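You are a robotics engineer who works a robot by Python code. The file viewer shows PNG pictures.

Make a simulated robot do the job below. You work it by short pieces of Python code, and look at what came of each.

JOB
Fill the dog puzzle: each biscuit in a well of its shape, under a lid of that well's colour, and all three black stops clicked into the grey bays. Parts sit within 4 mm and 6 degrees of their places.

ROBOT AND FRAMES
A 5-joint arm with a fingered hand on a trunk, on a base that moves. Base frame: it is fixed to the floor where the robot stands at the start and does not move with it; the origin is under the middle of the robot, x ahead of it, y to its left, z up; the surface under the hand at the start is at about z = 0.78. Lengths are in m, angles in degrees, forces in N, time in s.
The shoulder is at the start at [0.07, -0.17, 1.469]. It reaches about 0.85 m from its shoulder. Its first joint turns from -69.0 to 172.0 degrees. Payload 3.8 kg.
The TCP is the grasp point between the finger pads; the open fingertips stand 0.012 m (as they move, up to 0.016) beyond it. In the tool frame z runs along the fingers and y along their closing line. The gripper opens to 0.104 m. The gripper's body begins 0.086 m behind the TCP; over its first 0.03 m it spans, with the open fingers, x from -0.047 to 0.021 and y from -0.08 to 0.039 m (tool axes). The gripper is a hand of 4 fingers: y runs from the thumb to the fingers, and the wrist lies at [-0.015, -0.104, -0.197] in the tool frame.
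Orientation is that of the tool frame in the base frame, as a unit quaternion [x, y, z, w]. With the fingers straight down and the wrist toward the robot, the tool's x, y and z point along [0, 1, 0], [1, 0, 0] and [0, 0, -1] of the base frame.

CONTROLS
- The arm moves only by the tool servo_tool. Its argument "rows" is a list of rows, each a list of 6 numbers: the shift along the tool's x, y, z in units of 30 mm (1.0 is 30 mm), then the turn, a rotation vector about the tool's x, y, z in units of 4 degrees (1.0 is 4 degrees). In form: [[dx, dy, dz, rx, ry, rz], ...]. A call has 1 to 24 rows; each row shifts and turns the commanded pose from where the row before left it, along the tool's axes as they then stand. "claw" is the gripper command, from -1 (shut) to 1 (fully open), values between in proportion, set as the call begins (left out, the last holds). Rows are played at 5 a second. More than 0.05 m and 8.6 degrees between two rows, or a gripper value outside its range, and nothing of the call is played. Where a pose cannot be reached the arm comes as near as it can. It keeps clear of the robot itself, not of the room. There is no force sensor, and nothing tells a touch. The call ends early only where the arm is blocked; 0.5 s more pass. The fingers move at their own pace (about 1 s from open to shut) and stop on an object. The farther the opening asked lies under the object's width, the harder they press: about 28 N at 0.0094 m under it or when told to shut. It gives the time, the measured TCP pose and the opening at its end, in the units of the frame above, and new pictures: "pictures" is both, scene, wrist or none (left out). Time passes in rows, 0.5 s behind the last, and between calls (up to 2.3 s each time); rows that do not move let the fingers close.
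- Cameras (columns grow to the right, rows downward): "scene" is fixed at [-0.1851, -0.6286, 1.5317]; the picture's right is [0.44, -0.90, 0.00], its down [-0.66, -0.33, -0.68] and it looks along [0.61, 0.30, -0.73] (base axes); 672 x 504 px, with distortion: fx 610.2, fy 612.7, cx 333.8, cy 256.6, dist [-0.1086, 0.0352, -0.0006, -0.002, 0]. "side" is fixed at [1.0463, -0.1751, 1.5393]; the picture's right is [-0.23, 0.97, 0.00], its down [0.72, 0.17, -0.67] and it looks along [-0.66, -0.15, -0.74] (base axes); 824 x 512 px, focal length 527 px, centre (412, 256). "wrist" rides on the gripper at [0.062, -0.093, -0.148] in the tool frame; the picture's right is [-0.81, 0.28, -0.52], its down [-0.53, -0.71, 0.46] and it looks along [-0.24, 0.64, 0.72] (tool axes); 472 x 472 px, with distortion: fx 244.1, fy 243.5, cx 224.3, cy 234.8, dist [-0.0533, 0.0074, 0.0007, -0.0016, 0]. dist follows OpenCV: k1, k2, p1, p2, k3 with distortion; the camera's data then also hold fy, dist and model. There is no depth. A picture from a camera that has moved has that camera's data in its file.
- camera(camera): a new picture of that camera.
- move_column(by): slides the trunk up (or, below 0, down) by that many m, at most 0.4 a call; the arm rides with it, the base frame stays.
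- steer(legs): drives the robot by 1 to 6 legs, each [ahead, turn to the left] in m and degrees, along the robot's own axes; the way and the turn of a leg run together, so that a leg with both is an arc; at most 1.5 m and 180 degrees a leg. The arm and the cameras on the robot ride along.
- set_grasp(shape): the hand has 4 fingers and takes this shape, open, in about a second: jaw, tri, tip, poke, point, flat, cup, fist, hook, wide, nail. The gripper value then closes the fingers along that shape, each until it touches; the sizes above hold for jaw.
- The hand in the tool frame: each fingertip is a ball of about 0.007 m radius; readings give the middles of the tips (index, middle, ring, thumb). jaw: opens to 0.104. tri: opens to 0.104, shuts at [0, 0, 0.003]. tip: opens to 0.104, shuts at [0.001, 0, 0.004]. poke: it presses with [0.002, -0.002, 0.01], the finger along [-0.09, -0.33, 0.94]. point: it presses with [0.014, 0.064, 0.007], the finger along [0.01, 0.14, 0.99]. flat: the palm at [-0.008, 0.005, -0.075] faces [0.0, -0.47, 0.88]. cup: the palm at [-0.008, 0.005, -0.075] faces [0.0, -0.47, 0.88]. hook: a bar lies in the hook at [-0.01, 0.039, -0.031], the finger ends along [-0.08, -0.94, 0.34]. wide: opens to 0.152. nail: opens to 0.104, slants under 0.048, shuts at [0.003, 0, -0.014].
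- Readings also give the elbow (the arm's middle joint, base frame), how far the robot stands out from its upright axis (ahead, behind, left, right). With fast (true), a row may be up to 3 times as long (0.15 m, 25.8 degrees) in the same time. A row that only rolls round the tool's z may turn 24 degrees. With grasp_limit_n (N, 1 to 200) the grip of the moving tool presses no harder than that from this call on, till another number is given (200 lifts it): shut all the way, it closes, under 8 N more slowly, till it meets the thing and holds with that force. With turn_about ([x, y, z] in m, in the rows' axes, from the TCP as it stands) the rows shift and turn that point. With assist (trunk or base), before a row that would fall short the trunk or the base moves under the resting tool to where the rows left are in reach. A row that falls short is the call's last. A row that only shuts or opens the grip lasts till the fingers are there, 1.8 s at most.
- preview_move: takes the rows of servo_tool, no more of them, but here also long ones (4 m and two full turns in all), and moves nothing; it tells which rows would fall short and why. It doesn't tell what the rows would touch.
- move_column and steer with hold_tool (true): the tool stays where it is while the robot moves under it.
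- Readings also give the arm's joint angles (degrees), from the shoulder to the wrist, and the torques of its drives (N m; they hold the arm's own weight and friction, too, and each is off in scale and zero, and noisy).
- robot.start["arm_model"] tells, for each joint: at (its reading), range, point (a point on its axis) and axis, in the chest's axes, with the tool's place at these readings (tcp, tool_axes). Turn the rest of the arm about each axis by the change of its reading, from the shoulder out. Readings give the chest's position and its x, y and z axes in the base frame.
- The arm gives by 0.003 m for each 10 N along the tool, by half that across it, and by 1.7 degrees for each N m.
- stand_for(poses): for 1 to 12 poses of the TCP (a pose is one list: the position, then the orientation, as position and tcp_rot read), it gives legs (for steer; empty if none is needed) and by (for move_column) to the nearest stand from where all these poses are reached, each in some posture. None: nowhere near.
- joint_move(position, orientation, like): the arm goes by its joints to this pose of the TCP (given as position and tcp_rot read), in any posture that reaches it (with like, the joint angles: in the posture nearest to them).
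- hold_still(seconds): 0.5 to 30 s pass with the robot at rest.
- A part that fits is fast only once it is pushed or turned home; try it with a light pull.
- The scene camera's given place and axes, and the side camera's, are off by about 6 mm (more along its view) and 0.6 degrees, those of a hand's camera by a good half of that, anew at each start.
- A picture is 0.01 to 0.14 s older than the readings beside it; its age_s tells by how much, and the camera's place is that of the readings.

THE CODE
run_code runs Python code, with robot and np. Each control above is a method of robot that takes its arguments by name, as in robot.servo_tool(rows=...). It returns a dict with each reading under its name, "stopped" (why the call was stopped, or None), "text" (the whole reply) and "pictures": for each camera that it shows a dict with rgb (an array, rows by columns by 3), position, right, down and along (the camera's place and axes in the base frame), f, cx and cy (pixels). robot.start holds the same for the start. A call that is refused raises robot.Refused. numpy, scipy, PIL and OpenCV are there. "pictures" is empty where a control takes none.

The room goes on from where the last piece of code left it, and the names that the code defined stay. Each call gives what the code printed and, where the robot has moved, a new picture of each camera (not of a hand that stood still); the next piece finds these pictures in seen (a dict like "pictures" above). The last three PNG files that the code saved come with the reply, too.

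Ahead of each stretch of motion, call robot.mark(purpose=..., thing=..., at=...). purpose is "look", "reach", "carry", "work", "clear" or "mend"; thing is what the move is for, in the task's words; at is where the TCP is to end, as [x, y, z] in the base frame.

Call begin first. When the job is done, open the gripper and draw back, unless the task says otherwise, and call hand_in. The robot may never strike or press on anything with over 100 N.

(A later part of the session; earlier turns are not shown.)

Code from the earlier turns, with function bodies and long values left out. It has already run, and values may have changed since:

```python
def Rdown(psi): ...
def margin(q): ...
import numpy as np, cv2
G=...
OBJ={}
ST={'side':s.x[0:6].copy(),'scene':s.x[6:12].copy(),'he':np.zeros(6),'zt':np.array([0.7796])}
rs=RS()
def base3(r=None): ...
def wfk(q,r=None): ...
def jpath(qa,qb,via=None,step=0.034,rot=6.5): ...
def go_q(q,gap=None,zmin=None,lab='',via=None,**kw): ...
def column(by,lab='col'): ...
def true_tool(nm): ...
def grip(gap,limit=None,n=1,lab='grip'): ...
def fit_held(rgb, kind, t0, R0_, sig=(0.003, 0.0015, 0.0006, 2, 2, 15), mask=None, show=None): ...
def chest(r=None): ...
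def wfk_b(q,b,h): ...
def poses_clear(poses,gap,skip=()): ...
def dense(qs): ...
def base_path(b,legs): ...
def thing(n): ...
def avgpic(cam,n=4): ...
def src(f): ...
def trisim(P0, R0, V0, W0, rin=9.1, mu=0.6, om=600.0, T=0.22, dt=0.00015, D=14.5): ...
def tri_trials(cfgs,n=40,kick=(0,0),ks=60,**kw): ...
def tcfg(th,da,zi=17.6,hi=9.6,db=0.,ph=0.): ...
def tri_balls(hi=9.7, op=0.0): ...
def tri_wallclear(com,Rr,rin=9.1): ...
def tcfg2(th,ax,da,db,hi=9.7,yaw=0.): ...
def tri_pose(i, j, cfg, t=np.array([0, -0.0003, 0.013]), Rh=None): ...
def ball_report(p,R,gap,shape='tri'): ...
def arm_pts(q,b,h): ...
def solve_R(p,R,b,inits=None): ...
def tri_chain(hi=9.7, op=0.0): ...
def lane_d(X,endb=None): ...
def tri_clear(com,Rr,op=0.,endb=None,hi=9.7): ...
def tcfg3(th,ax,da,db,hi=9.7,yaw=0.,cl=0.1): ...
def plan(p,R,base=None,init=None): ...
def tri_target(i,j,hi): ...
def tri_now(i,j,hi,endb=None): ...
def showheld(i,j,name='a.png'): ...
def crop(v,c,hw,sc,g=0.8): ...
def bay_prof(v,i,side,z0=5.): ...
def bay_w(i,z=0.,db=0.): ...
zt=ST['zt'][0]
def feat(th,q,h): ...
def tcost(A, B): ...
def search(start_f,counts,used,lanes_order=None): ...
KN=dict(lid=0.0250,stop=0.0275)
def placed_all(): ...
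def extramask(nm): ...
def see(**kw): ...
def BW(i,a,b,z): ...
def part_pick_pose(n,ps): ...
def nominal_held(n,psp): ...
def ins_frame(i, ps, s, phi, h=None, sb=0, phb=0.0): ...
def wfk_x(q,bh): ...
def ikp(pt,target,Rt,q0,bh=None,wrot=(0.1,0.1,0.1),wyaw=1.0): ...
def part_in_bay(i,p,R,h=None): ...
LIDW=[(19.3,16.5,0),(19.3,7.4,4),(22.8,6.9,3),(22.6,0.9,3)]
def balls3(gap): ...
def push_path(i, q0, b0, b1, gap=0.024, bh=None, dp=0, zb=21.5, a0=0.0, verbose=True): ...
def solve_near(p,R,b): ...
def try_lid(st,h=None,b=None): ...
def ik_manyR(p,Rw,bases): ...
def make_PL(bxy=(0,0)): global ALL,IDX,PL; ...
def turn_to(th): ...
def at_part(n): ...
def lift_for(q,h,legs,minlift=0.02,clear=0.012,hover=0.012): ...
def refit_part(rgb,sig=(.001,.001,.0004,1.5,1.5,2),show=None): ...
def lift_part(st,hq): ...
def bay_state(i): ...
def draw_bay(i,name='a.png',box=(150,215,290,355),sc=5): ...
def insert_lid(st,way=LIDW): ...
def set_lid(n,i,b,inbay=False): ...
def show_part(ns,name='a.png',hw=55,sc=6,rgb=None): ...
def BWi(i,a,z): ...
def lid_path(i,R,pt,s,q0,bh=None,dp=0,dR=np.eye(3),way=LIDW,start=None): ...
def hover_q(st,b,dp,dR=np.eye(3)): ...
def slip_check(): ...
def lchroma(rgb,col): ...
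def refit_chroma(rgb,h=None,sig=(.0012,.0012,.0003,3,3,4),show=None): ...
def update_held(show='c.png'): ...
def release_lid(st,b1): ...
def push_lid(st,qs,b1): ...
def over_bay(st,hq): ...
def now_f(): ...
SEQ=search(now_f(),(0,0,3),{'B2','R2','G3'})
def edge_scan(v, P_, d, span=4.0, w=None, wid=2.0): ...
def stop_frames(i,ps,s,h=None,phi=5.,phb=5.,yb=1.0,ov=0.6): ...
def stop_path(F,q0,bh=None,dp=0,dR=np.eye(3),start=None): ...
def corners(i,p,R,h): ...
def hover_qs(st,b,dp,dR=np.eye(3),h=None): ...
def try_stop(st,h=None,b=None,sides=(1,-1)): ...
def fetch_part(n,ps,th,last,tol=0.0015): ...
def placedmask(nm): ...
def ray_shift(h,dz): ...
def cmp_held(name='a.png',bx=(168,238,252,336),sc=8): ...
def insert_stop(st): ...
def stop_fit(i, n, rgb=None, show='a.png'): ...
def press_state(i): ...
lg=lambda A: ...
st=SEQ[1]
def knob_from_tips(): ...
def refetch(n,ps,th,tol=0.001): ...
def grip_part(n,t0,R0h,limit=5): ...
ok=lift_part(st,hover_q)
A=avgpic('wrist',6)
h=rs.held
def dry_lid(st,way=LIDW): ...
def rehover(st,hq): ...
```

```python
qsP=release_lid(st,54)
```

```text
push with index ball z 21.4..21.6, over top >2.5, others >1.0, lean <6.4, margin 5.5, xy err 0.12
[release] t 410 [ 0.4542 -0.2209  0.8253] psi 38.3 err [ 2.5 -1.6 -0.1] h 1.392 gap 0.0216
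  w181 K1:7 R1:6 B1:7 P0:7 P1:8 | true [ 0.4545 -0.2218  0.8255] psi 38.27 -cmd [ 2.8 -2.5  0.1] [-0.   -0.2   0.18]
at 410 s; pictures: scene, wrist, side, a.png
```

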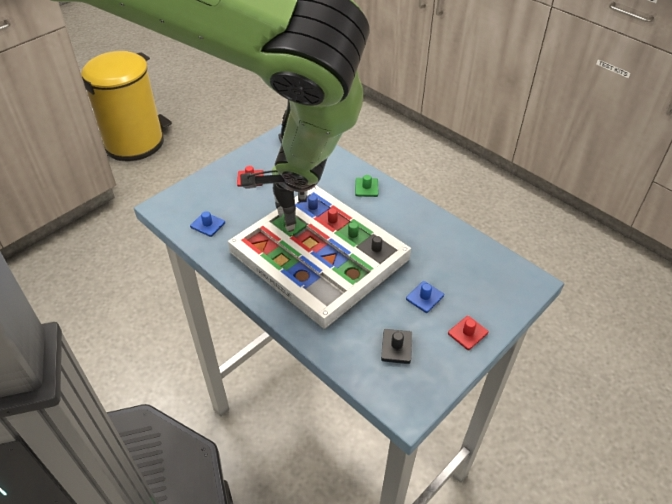

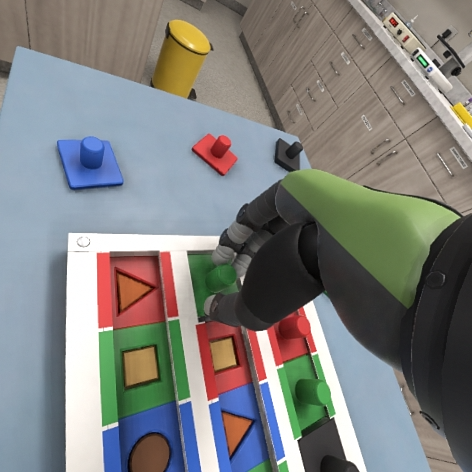

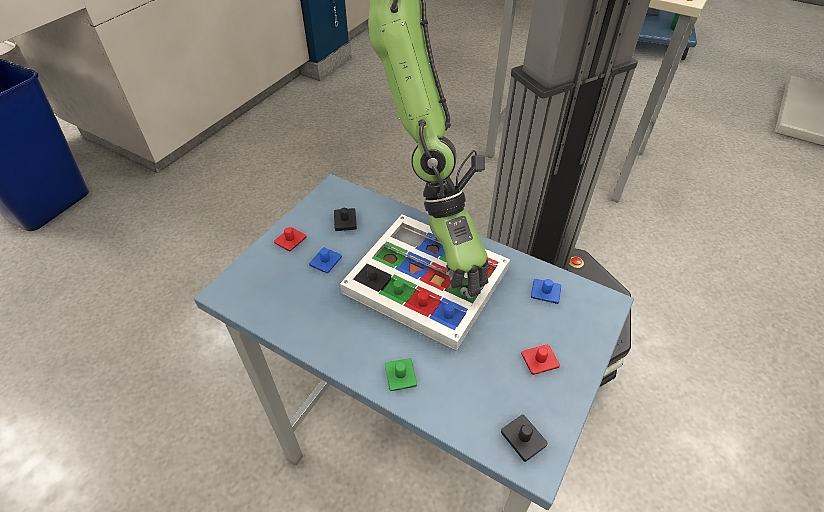

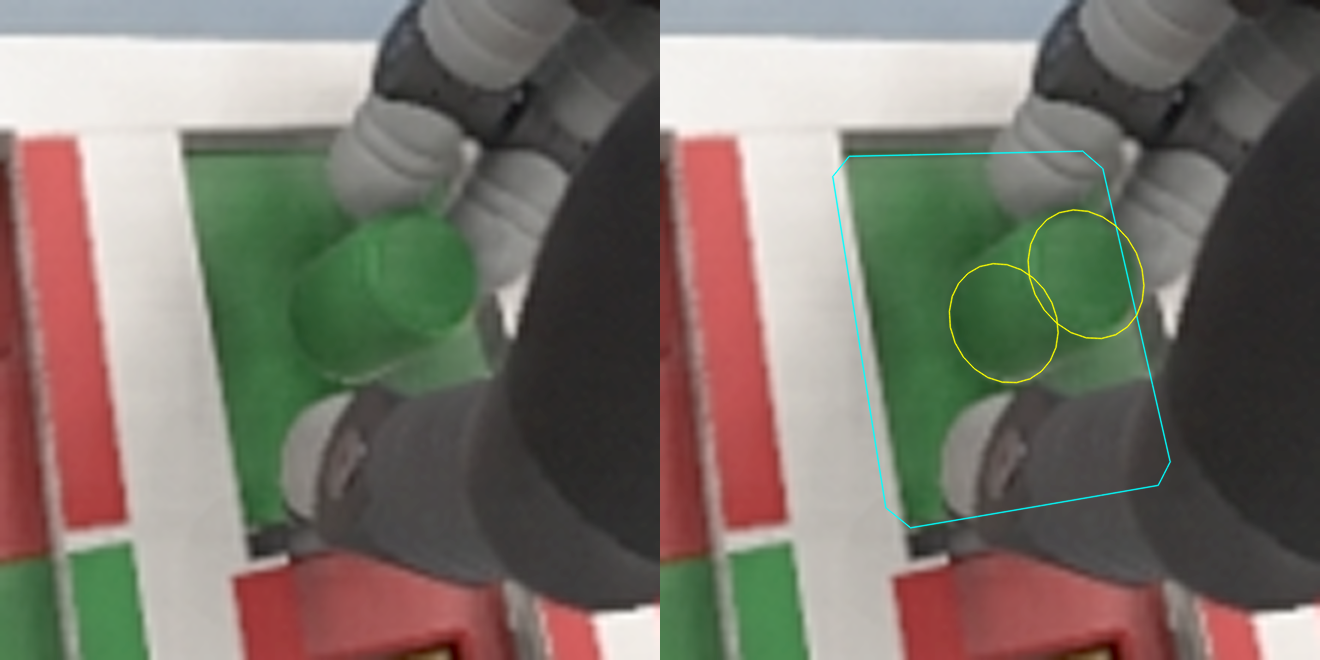

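```python
push_lid(st,qsP,54)
```

```text
[push] t 413 [ 0.4386 -0.275   0.8253] psi 44.5 err [ 1.9 -1.1 -0.5] h 1.392 gap 0.0221
  w182 K1:6 R1:6 B1:6 P0:6 P1:8 | true [ 0.4394 -0.2759  0.8258] psi 44.47 -cmd [ 2.7 -2.   0. ] [-0.04 -0.04 -0.18]
[[0.0094, 0.0187, 0.0036], [-0.0095, 0.0194, 0.0041], [-0.0248, -0.0066, -0.0549], [-0.0006, -0.0202, 0.0017]] [-3.61, 4.78, 0.56, 0.31, 0.05, 0.39, -0.06]
at 413 s; pictures: scene, wrist, side, a.png
```

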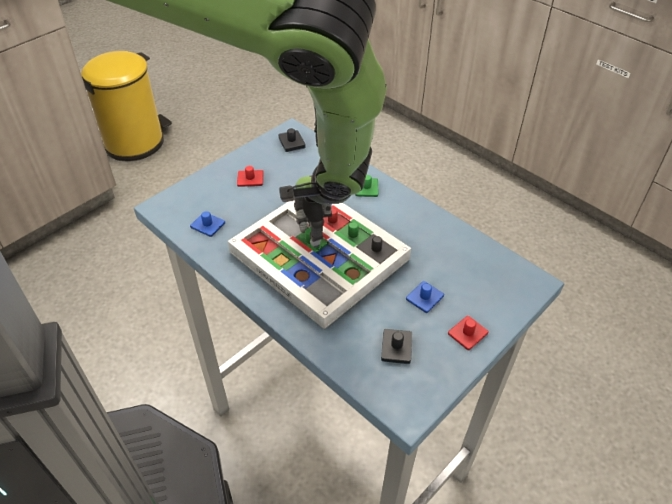

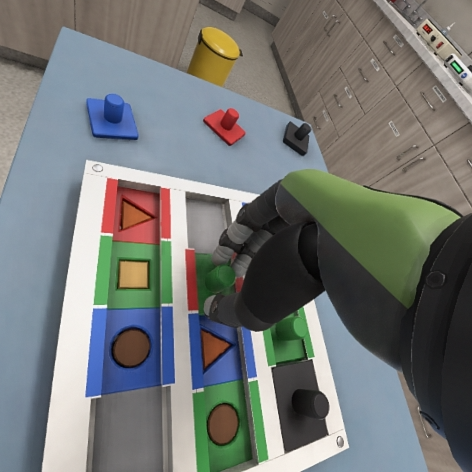

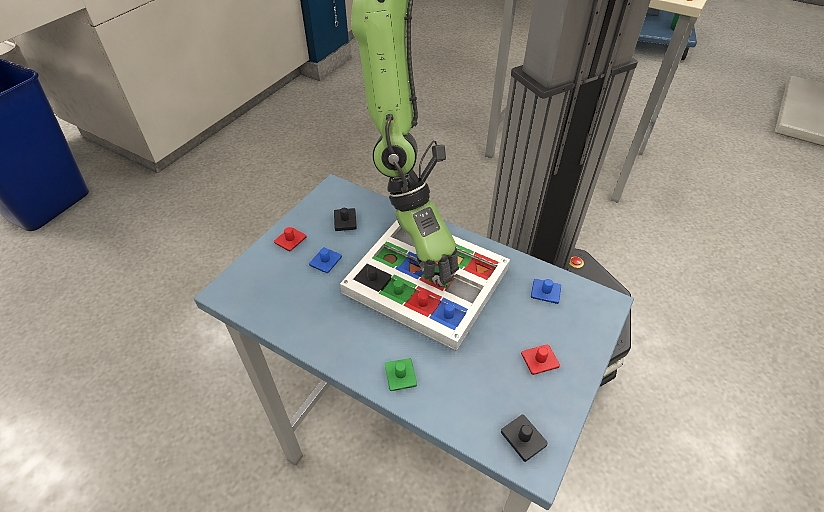

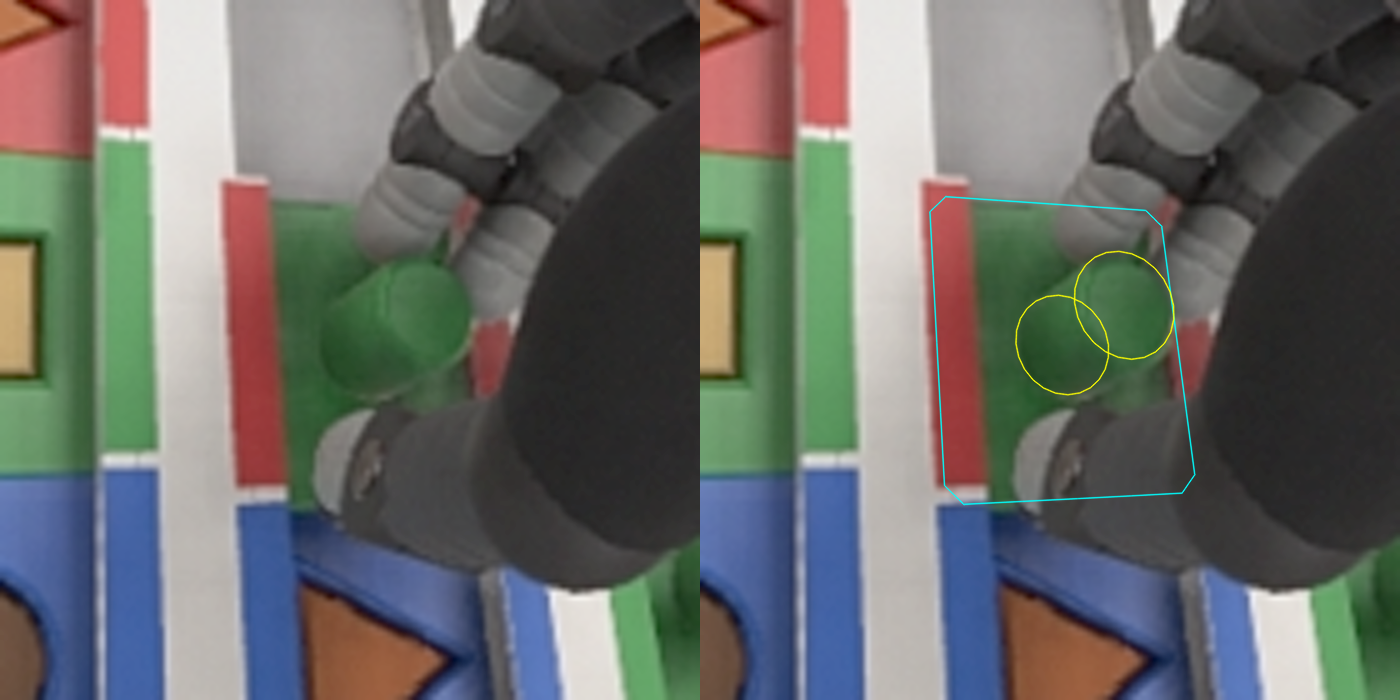

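```python
set_lid('G1',1,55)
def grip_part(n,t0,R0h,limit=5,gap=0.005):
    k=OBJ[n]['kind']; grip(gap,limit,n=2); rgb=avgpic('wrist'); rs.rgb_g=rgb; kb=knob_from_tips(); print('knob from tips',np.round(kb*1000,1))
    t0=t0.copy(); t0[:2]=kb[:2]*0.7+np.array([0,0.0012])*0.3+(R0h@[0,0,-0.021])[:2]
    t,R=fit_held(rgb,k,t0,R0h,(.0015,.0015,.0003,.5,.5,5),show='a.png'); rs.held=dict(kind=k,t=t,R=R,n=n); OBJ[n]['gone']=True
    T=np.array(rs.r['fingertips']); good=T[:2,1].mean()>0.0118; print('fingers have travel to spare:',good); return good
def part_pick_pose(n,ps): return np.r_[ST[n][:2],zt+KN[OBJ[n]['kind']]]-Rdown(ps)[:,1]*0.0018
st=SEQ[2]; print(st); try_lid(st)
t0,R0h=fetch_part(st['n'],st['psp'],st['thp'],thing('G1'),tol=0.001)
```

```text
{'n': 'R3', 'lane': 0, 'thp': np.float64(35.0), 'psp': np.float64(-13.72419538523809), 'th': np.float64(62.5), 'ps': np.int64(80), 's': -1}
1 no ik
side -1 h 1.442 margin 5.2 [[0.3, -6.8, -0.0], [-0.1, -8.3, 0.0], [-0.0, -8.2, 0.0], [-0.3, -9.2, 0.0]]
push with thumb ball z 21.5..22.5, over top >2.4, others >8.6, lean <9.3, margin 6.3, xy err 0.00
R3 clearance [(57.1, 'B3'), (66.7, 'K3')]
[col] t 414 [ 0.4402 -0.2766  0.8705] psi 44.5 err [ 3.5 -2.7 -1.3] h 1.438 gap 0.0221
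[steer] t 415 [ 0.3995 -0.3309  0.8718] psi 37.0 err [ 0.2 -2.   0. ] h 1.438 gap 0.0221
base [-0.0007  0.0001 35.0934] [-0.0007, 0.0001, 35.1]
[swing] t 418 [ 0.3898 -0.5727  0.8441] psi -14.0 err [-0.1 -0.9 -0.7] h 1.438 gap 0.0283
  w183 K3:6 R3:6 B3:9 | true [ 0.3886 -0.5724  0.8455] psi -14.20 -cmd [-1.3 -0.6  0.7] [ 0.28 -1.23 -0.47]
part check (array([-0.23,  0.05, -0.  ]), array([0.1 , 0.11, 0.  ]), 1)
correction mm [ 3.95 -1.39] deg 0.48
[centre] t 419 [ 0.3961 -0.5735  0.8522] psi -13.4 err [ 2.3 -0.3  0.5] h 1.438 gap 0.0283
[col] t 420 [ 0.3948 -0.575   0.8065] psi -13.4 err [ 1.  -1.8 -0.2] h 1.393 gap 0.0283
  w184 K3:6 R3:7 B3:9 | true [ 0.3935 -0.5741  0.8077] psi -13.62 -cmd [-0.4 -0.9  1.1] [ 0.5  -0.79 -0.37]
part in tool [ 0.1  1.  25.8] 0.0283
at 420 s; pictures: scene, wrist, side, a.png
```

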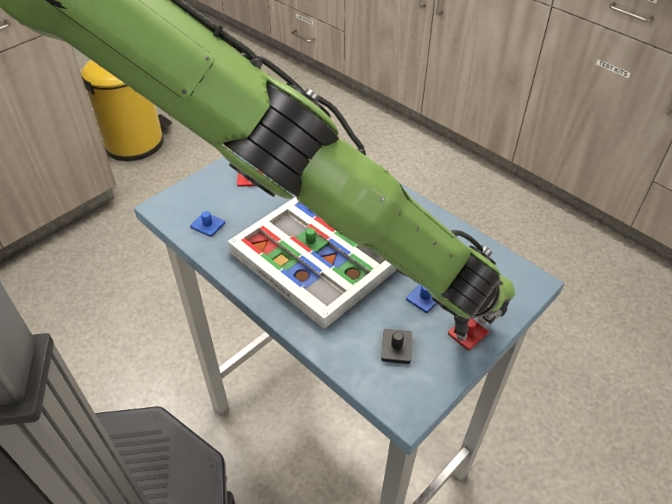

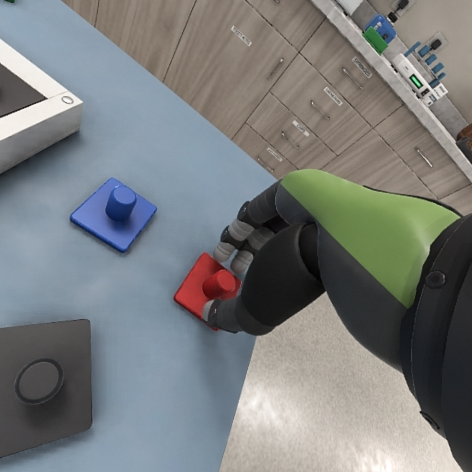

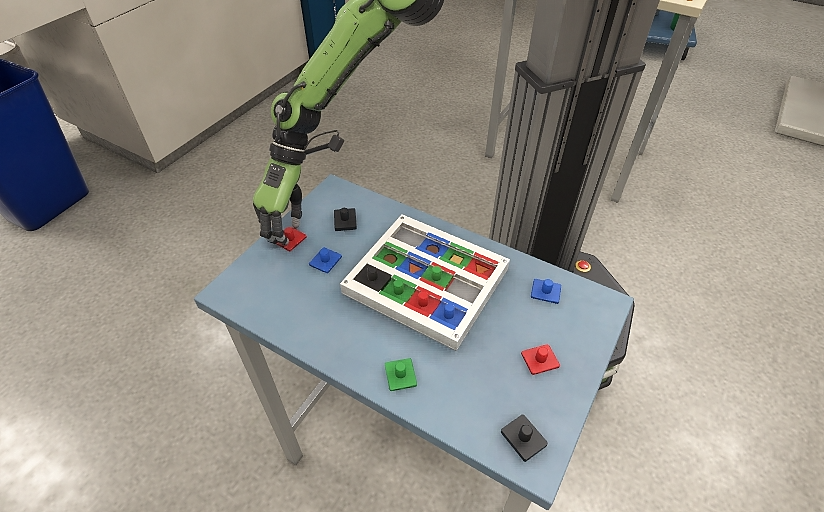

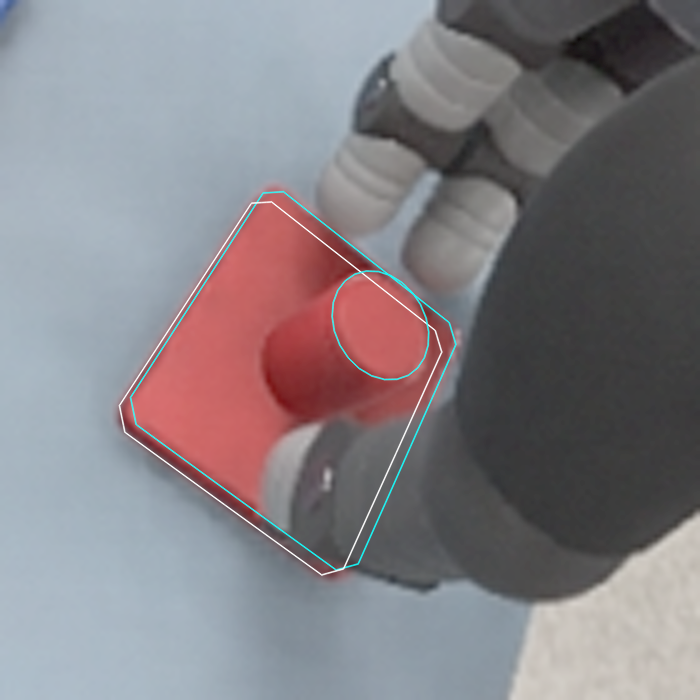

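```python
print(G['lidH'],G['kD'])
good=grip_part(st['n'],t0,R0h); try_lid(st,rs.held)
```

```text
0.027075892944609308 0.016678741450854653
[grip] t 422 [ 0.3943 -0.5742  0.8065] psi -13.5 err [ 0.5 -1.  -0.2] h 1.393 gap 0.0117
[0.0096, 0.0132, 0.0046] [-0.009, 0.0117, 0.0036] [-0.0001, -0.0127, 0.0033]
knob from tips [ 1.2  1.6 14.3]
held lid t mm [ 0.36  2.28 25.78] change [-0.61  0.68  0.03] [0.18 0.58 1.13] sd [0.23 0.23 0.26] [0.31 0.36 0.18] rms 6.2
fingers have travel to spare: True
1 no ik
side -1 h 1.441 margin 4.5 [[0.3, -6.7, -0.0], [-0.1, -8.3, 0.0], [-0.0, -8.2, 0.0], [-0.3, -9.2, 0.0]]
push with thumb ball z 21.5..22.6, over top >2.4, others >8.6, lean <9.8, margin 6.2, xy err 0.00
at 422 s; pictures: scene, wrist, side, a.png
```

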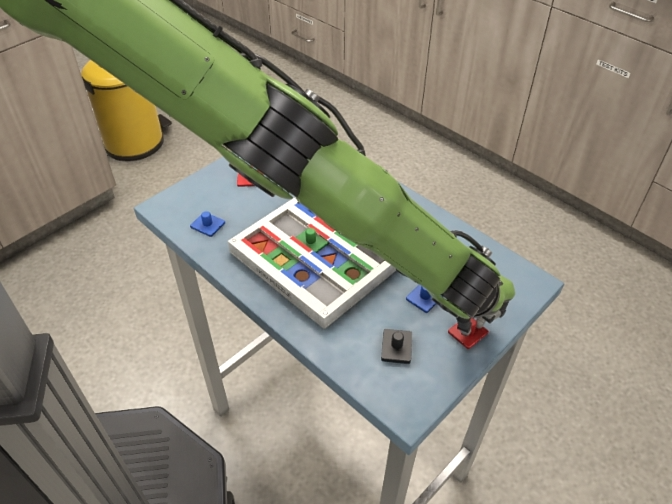

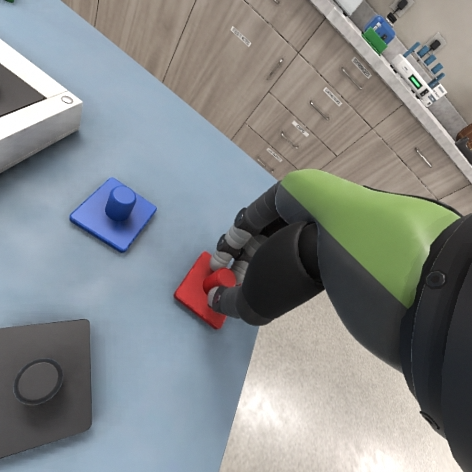

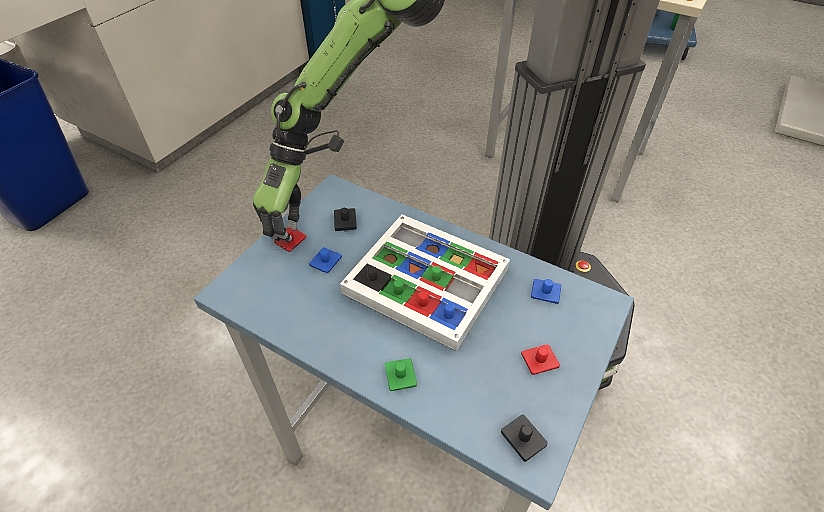

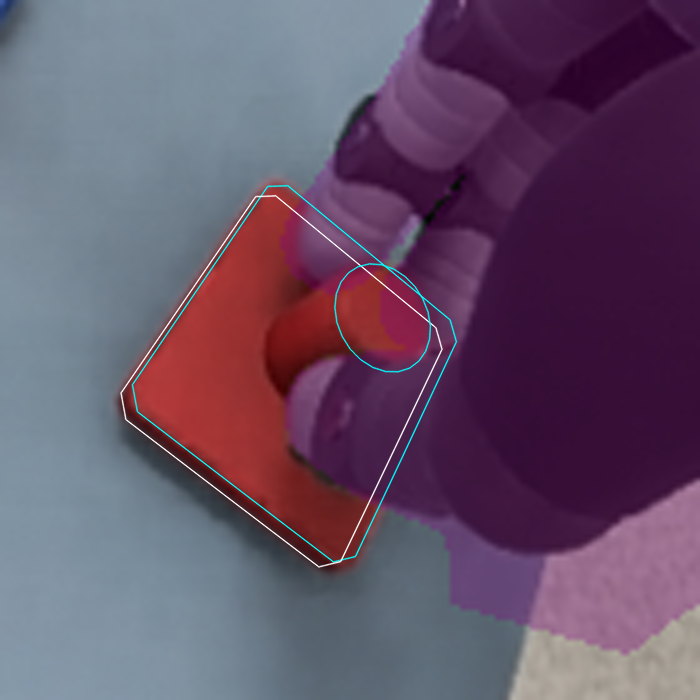

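```python
ok=lift_part(st,hover_q); print(ok,rs.r['fingertips'],rs.r['finger_gap']); refit_chroma(rs.rgb_l,sig=(.0012,.0012,.001,3,3,4),show='c.png')
```

```text
Traceback (most recent call last):
  File "code271", line 1, in <module>
    ok=lift_part(st,hover_q); print(ok,rs.r['fingertips'],rs.r['finger_gap']); refit_chroma(rs.rgb_l,sig=(.0012,.0012,.001,3,3,4),show='c.png')
  File "code213", line 14, in lift_part
    legs=turn_to(st['th']); q,h=hq(st,base_path(base3(),legs)[-1],rs.dp0); dh=lift_for(q,h,legs,minlift=0.03); n=rs.held['n']
                                                                              ~~~~~~~~^^^^^^^^^^^^^^^^^^^^^^^
  File "code213", line 7, in lift_for
    assert h0+dh<1.4872,('trunk too high',h0+dh,c); return dh
           ^^^^^^^^^^^^
AssertionError: ('trunk too high', np.float64(1.48933288217962), (np.float64(0.019981583900883892), 'G3'))
at 422 s; pictures: none, as the robot has not moved
```

```python
def lift_for(q,h,legs,minlift=0.02,clear=0.012,hover=0.012):
    h0=chest()[0][2]; bp=base_path(base3(),legs); qs=dense(jpath(rs.q,q)); g=rs.r['finger_gap']; dh=min(max(minlift,h+hover-h0),1.486-h0)
    while True:
        c=poses_clear([wfk_b(rs.q,b,h0+dh) for b in bp]+[wfk_b(x,bp[-1],h0+dh) for x in qs],g)
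        if c[0]>=clear+(0.005 if len(legs) else 0) or h0+dh>1.4859: break
        dh=min(dh+0.004,1.486-h0)
    print('lift %.3f to %.3f clear'%(dh,h0+dh),c); assert c[0]>=0.011,('trunk too high',h0+dh,c); return dh
ok=lift_part(st,hover_q); print(ok,rs.r['fingertips'],rs.r['finger_gap']); refit_chroma(rs.rgb_l,sig=(.0012,.0012,.001,3,3,4),show='c.png')
```

```text
lift 0.093 to 1.486 clear (np.float64(0.016697100040827983), 'G3')
[col] t 423 [ 0.3943 -0.5737  0.899 ] psi -13.5 err [ 0.5 -0.5 -0.7] h 1.486 gap 0.0117
held lid t mm [ 0.55  1.6  25.07] change [ 0.27 -0.24 -0.76] [ 1.17 -0.2   0.21] sd [0.22 0.19 0.25] [0.31 0.35 0.14] rms 6.1
True [[0.0096, 0.0132, 0.0046], [-0.009, 0.0117, 0.0036], [-0.0252, -0.0054, -0.064], [-0.0001, -0.0127, 0.0033]] 0.0117
held lid t mm [ 0.96  1.06 23.8 ] change [ 0.26  0.   -1.3 ] [ 1.47  0.4  -0.11] sd [0.23 0.21 0.39] [0.3  0.31 0.11] rms 7.9
at 423 s; pictures: scene, wrist, side, b.png, c.png
```

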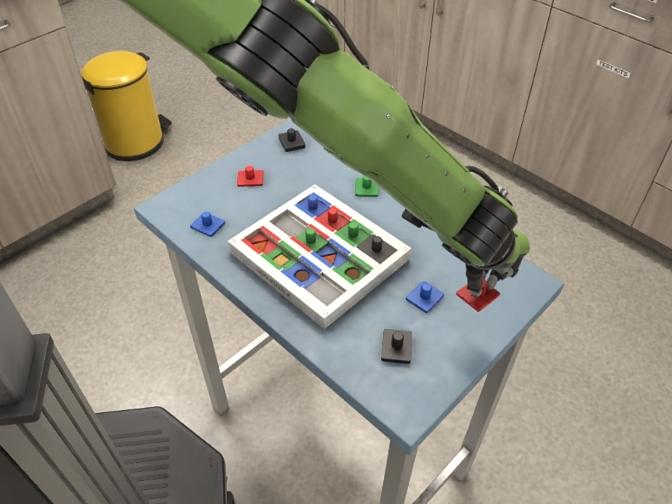

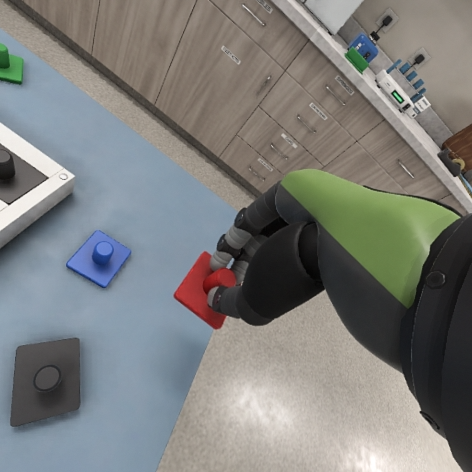

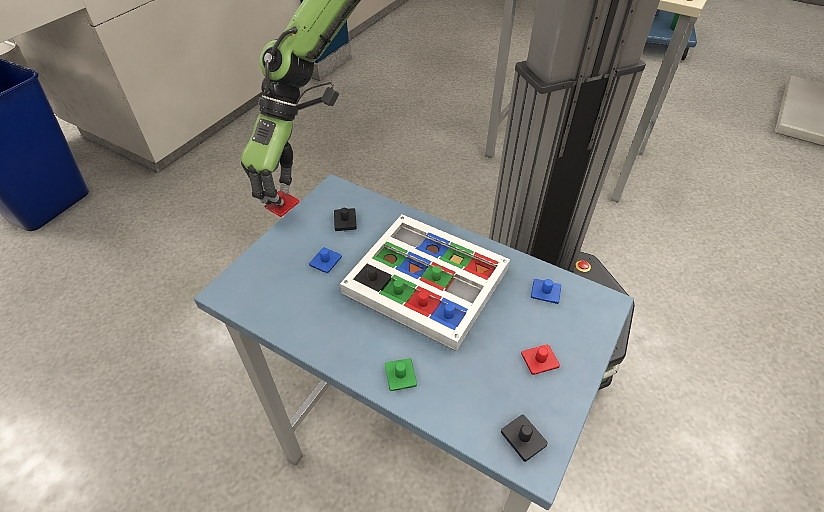

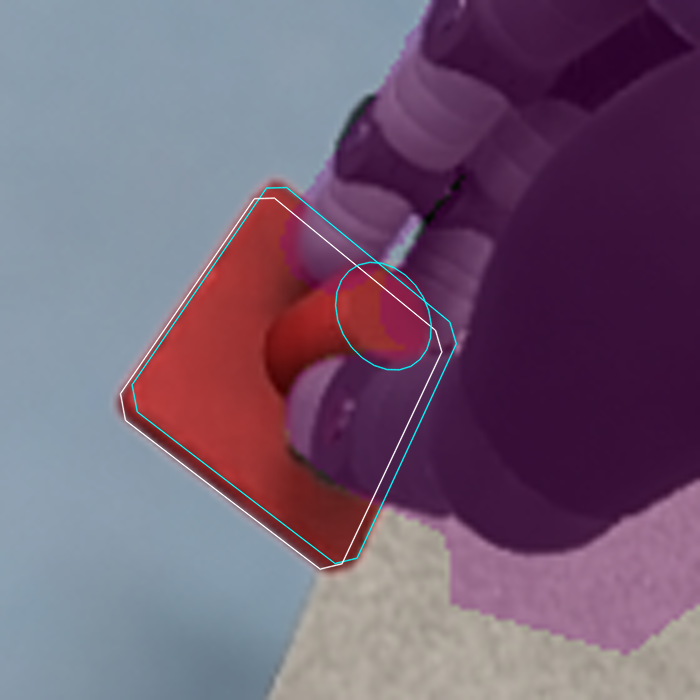

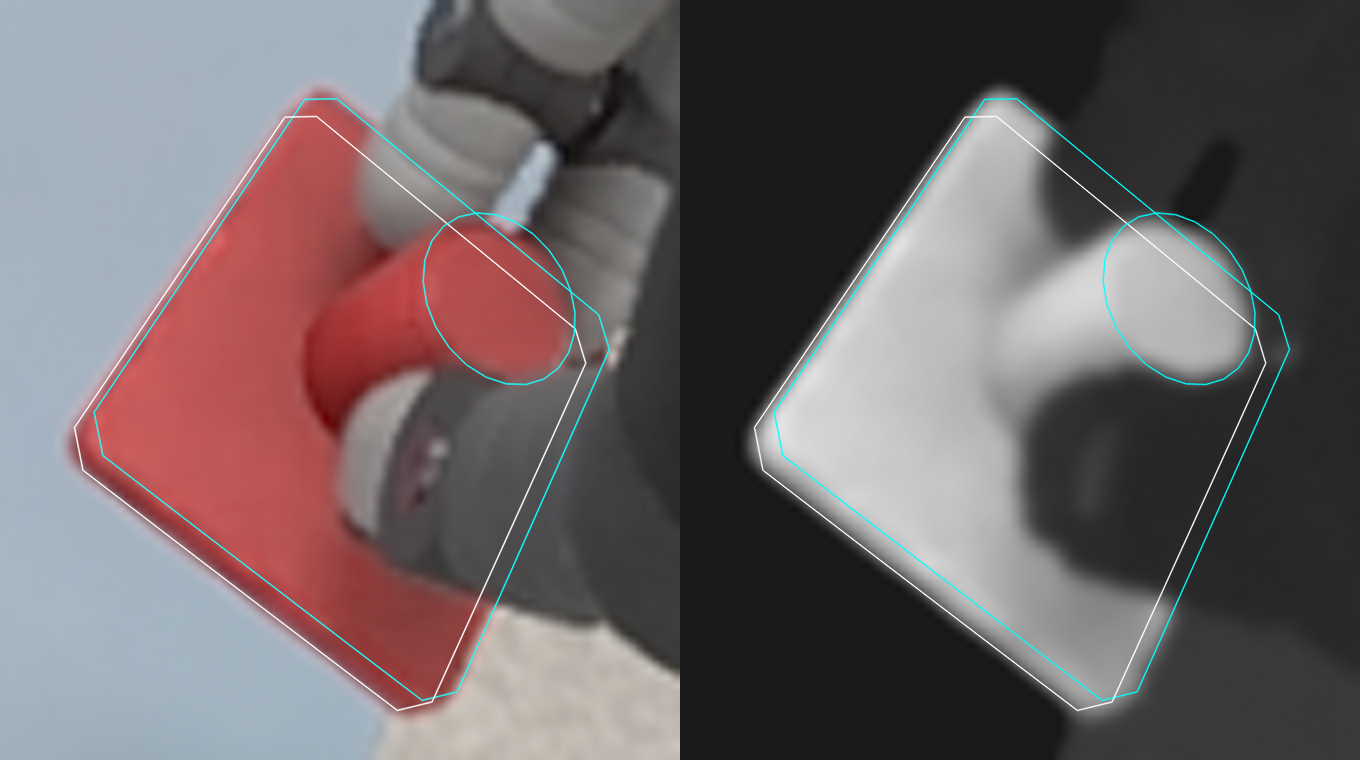

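```python
rs.dp0=np.array([0.002,-0.002,0.0005])
over_bay(st,hover_q); dry_lid(st); print(rs.r['fingertips'])
```

```text
[steer] t 425 [ 0.6159 -0.3273  0.9003] psi 14.2 err [-1.7 -6.4  0.6] h 1.486 gap 0.0118
base [ 0.0025  0.0047 62.6636] [0.0025, 0.0047, 62.6]
[swing] t 428 [ 0.3474 -0.3516  0.8919] psi 81.2 err [-3.3 -6.5 -1.8] h 1.486 gap 0.0108
  w185 G2:5 B1:5 P0:7 P1:6 | true [ 0.3492 -0.3509  0.8911] psi 81.03 -cmd [-1.5 -5.8 -2.6] [ 0.19 -0.43 -0.42]
off [-3.5 -3.8 -3.1] trunk off nominal 1.4
[col] t 429 [ 0.3488 -0.3518  0.8451] psi 81.2 err [-1.9 -6.7 -0.6] h 1.438 gap 0.0108
  w186 B1:8 P0:11 P1:8 | true [ 0.3492 -0.3505  0.8446] psi 81.15 -cmd [-1.5 -5.5 -1.1] [ 0.38 -0.39 -0.3 ]
held lid t mm [ 0.69  1.59 25.01] change [ 0.06  0.27 -0.08] [ 0.77  0.21 -0.21] sd [0.21 0.19 0.14] [0.29 0.33 0.11] rms 8.1
held lid t mm [ 0.45  1.47 24.92] change [-0.43 -0.55 -0.05] [-1.19  0.48 -0.76] sd [0.22 0.2  0.14] [0.36 0.39 0.15] rms 9.1
moved in grip [-0.23 -0.12 -0.09] [-1.19  0.48 -0.76]
part in bay (across, along, up) [ 0.3  -5.32 20.48] rot [ 1.88 -6.36  0.47]
0 [[0.3, -5.3, 20.5], [1.9, -6.4, 0.5]] [[21.6, 22.1, 23.8], [22.1, -32.4, 22.0], [-21.5, 21.8, 19.0], [-21.0, -32.7, 17.2]]
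1 [[1.0, -4.0, 17.6], [0.4, -6.1, -0.0]] [[22.5, 23.3, 20.1], [22.6, -31.3, 19.7], [-20.6, 23.3, 15.5], [-20.6, -31.2, 15.1]]
2 [[1.5, -2.8, 15.1], [0.3, -6.5, -0.0]] [[23.0, 24.5, 17.7], [23.0, -30.1, 17.4], [-20.1, 24.5, 12.8], [-20.1, -30.1, 12.5]]
4 [[2.5, -0.5, 10.1], [0.2, -7.3, -0.0]] [[24.0, 26.8, 12.9], [24.0, -27.7, 12.7], [-19.1, 26.8, 7.4], [-19.1, -27.7, 7.3]]
7 [[-1.0, -0.5, 9.5], [0.2, -7.1, 0.0]] [[20.5, 26.8, 12.3], [20.5, -27.7, 12.1], [-22.6, 26.8, 6.9], [-22.6, -27.7, 6.8]]
10 [[-0.9, -0.5, 3.9], [-0.0, -8.1, 0.0]] [[20.6, 26.8, 7.0], [20.6, -27.7, 7.0], [-22.4, 26.8, 0.8], [-22.4, -27.7, 0.9]]
margin 3.8
best trunk 1.444 now 1.438
[[0.0096, 0.0132, 0.0046], [-0.009, 0.0117, 0.0036], [-0.0252, -0.0054, -0.064], [0.0, -0.0138, 0.0033]]
at 430 s; pictures: scene, wrist, side, c.png, a.png
```

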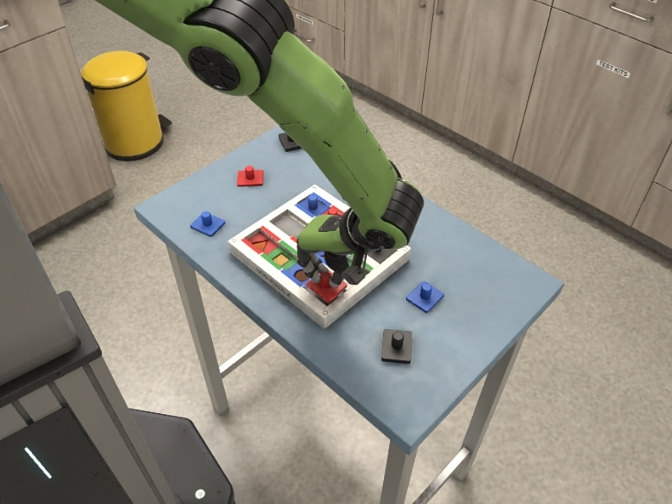

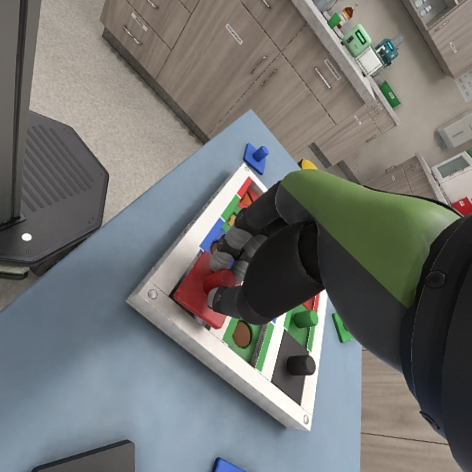

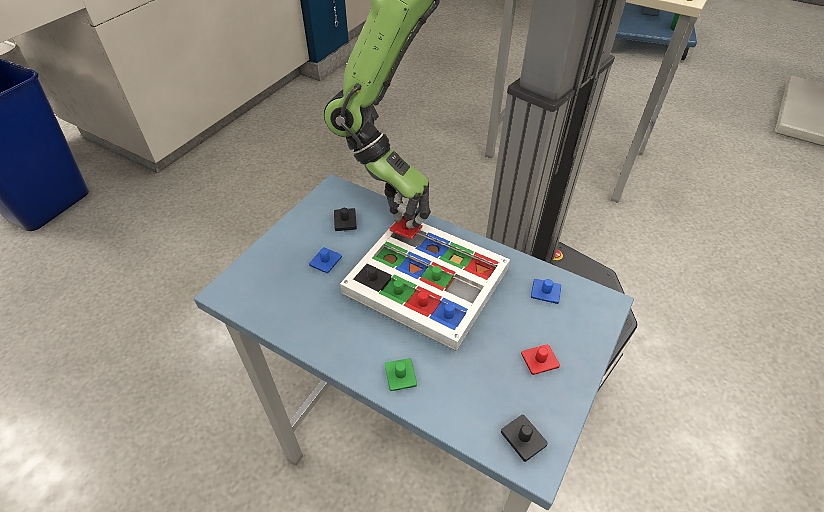

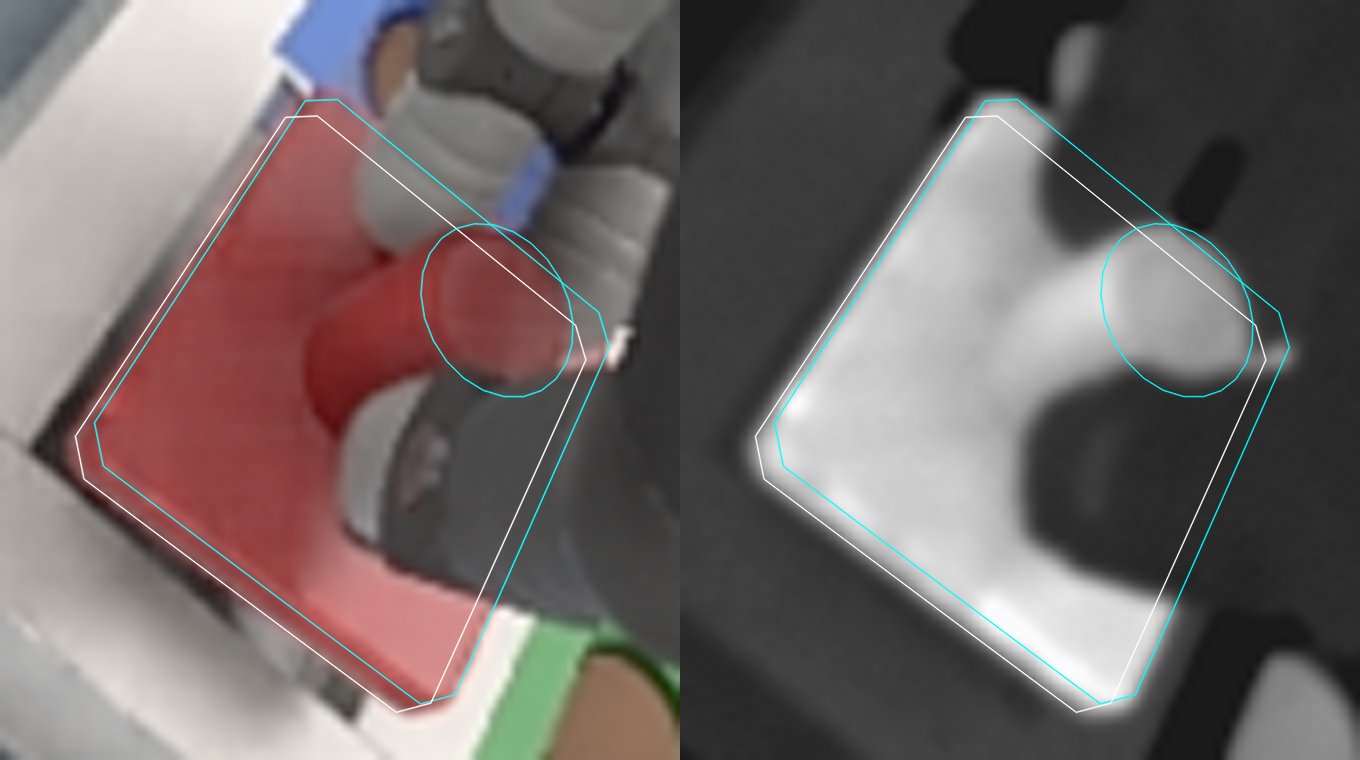

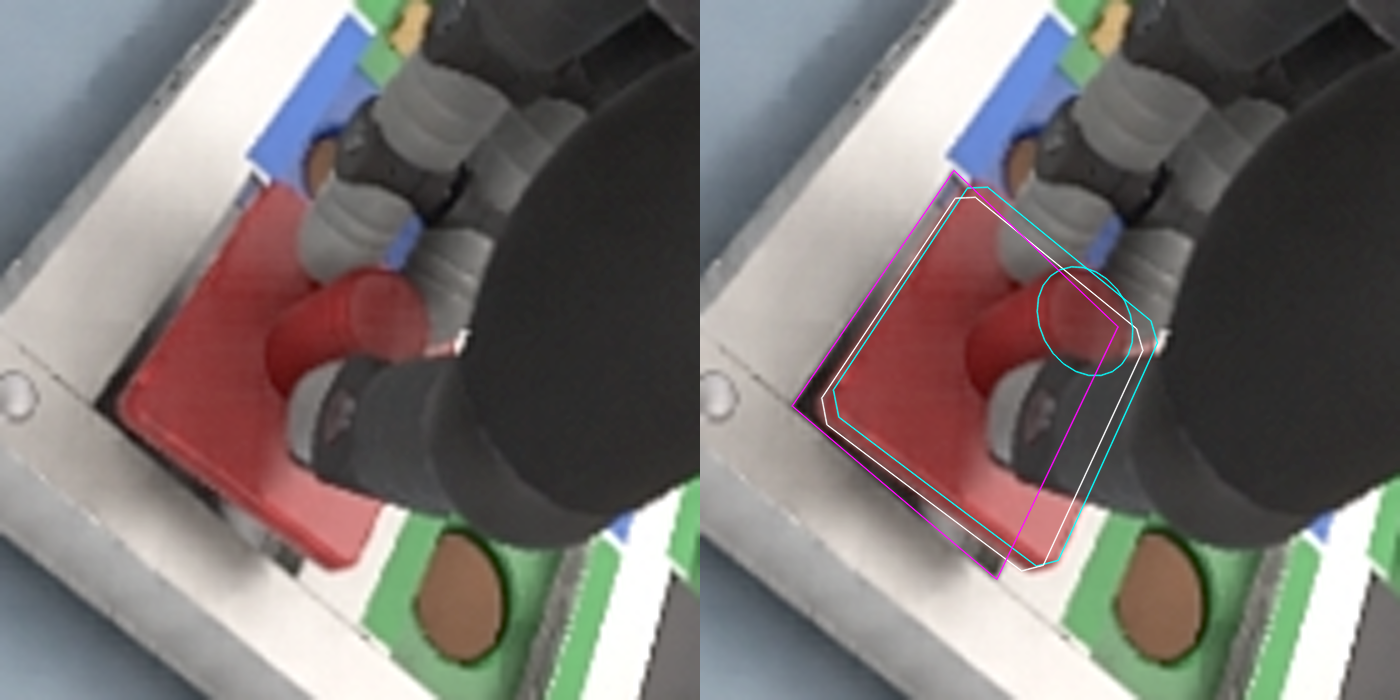

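```python
WAY2=[(19.3,16.5,0),(19.3,14.0,2),(19.3,7.4,3),(22.8,6.9,3),(22.6,0.9,3)]
insert_lid(st,WAY2)
```

```text
[[2.5, -0.5, 12.1], [0.2, -6.9, -0.0]] [[0.1, -0.5, 9.7], [0.2, -7.2, 0.0]] [[-0.9, -0.5, 3.9], [-0.0, -8.1, 0.0]] margin 3.7
[insert] t 432 [ 0.3484 -0.3461  0.8273] psi 80.5 err [-2.2 -7.  -1.8] h 1.438 gap 0.0109
  w187 B1:9 P0:9 P1:7 | true [ 0.3492 -0.3445  0.8282] psi 80.39 -cmd [-1.3 -5.5 -1. ] [ 0.2  -0.11 -0.46]
part in bay (across, along, up) [-0.79 -0.55  4.06] rot [-0.3  -7.91 -0.14]
[[0.0096, 0.0132, 0.0046], [-0.009, 0.0117, 0.0036], [-0.0252, -0.0054, -0.064], [0.0001, -0.0125, 0.0041]] [-13.28, 2.84, 0.62, -1.23, 0.04, 0.52, 0.01]
at 432 s; pictures: scene, wrist, side, a.png
```

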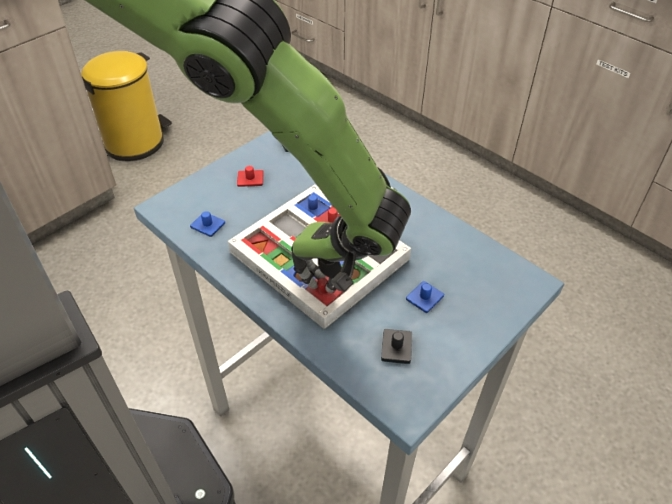

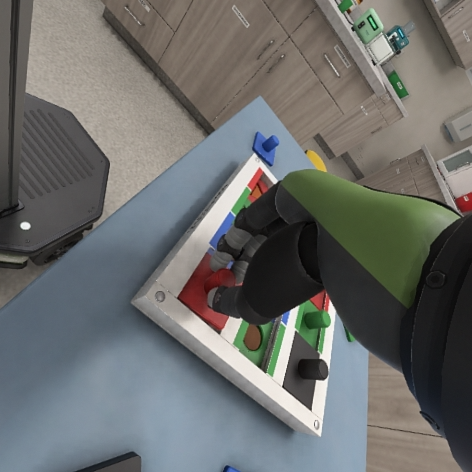

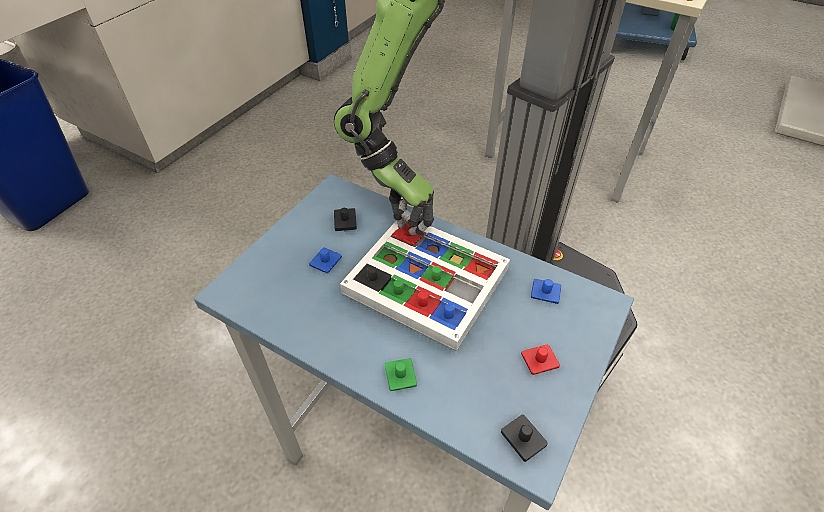

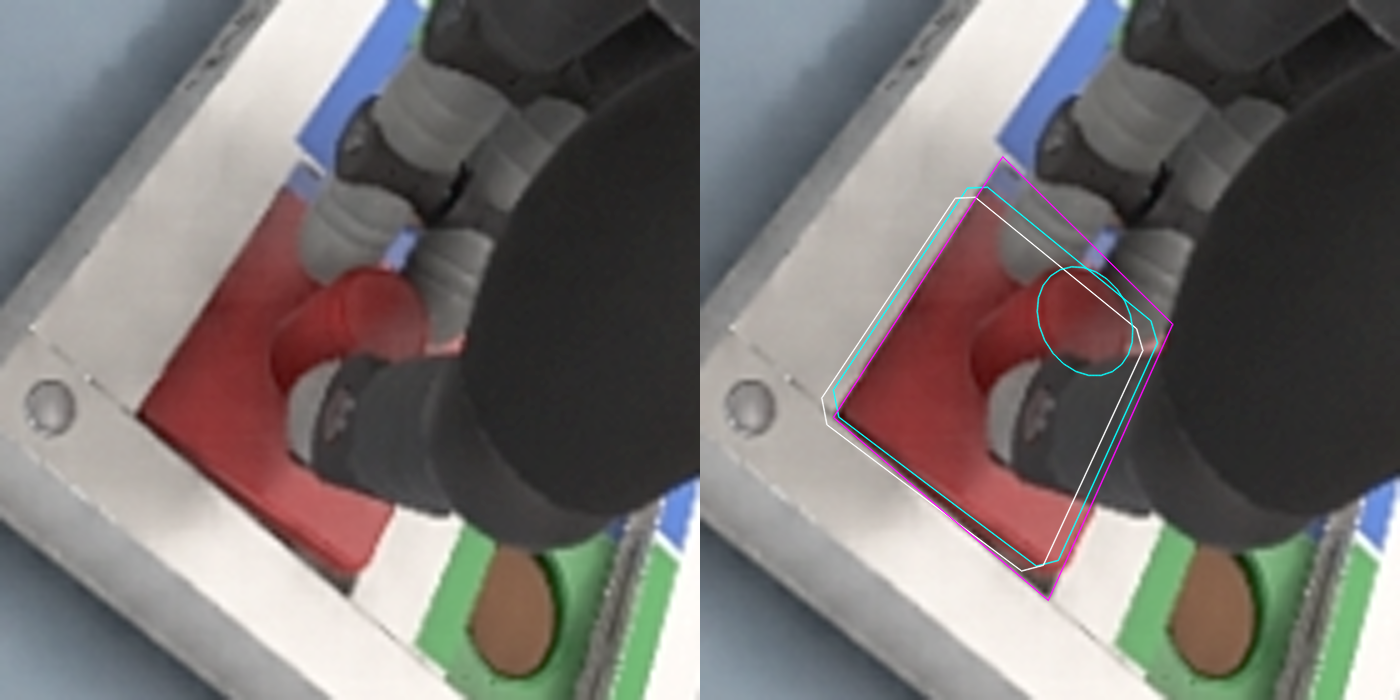

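```python
qsP=release_lid(st,54)
```

```text
push with thumb ball z 21.5..22.5, over top >2.4, others >8.6, lean <8.8, margin 5.0, xy err 0.00
[release] t 434 [ 0.3521 -0.3403  0.8246] psi 79.2 err [-0.7 -4.8 -1.4] h 1.438 gap 0.0225
  w188 B1:8 P0:9 P1:7 | true [ 0.352  -0.3403  0.8249] psi 79.20 -cmd [-0.8 -4.8 -1.1] [ 0.37 -0.19 -0.26]
at 433 s; pictures: scene, wrist, side, a.png
```

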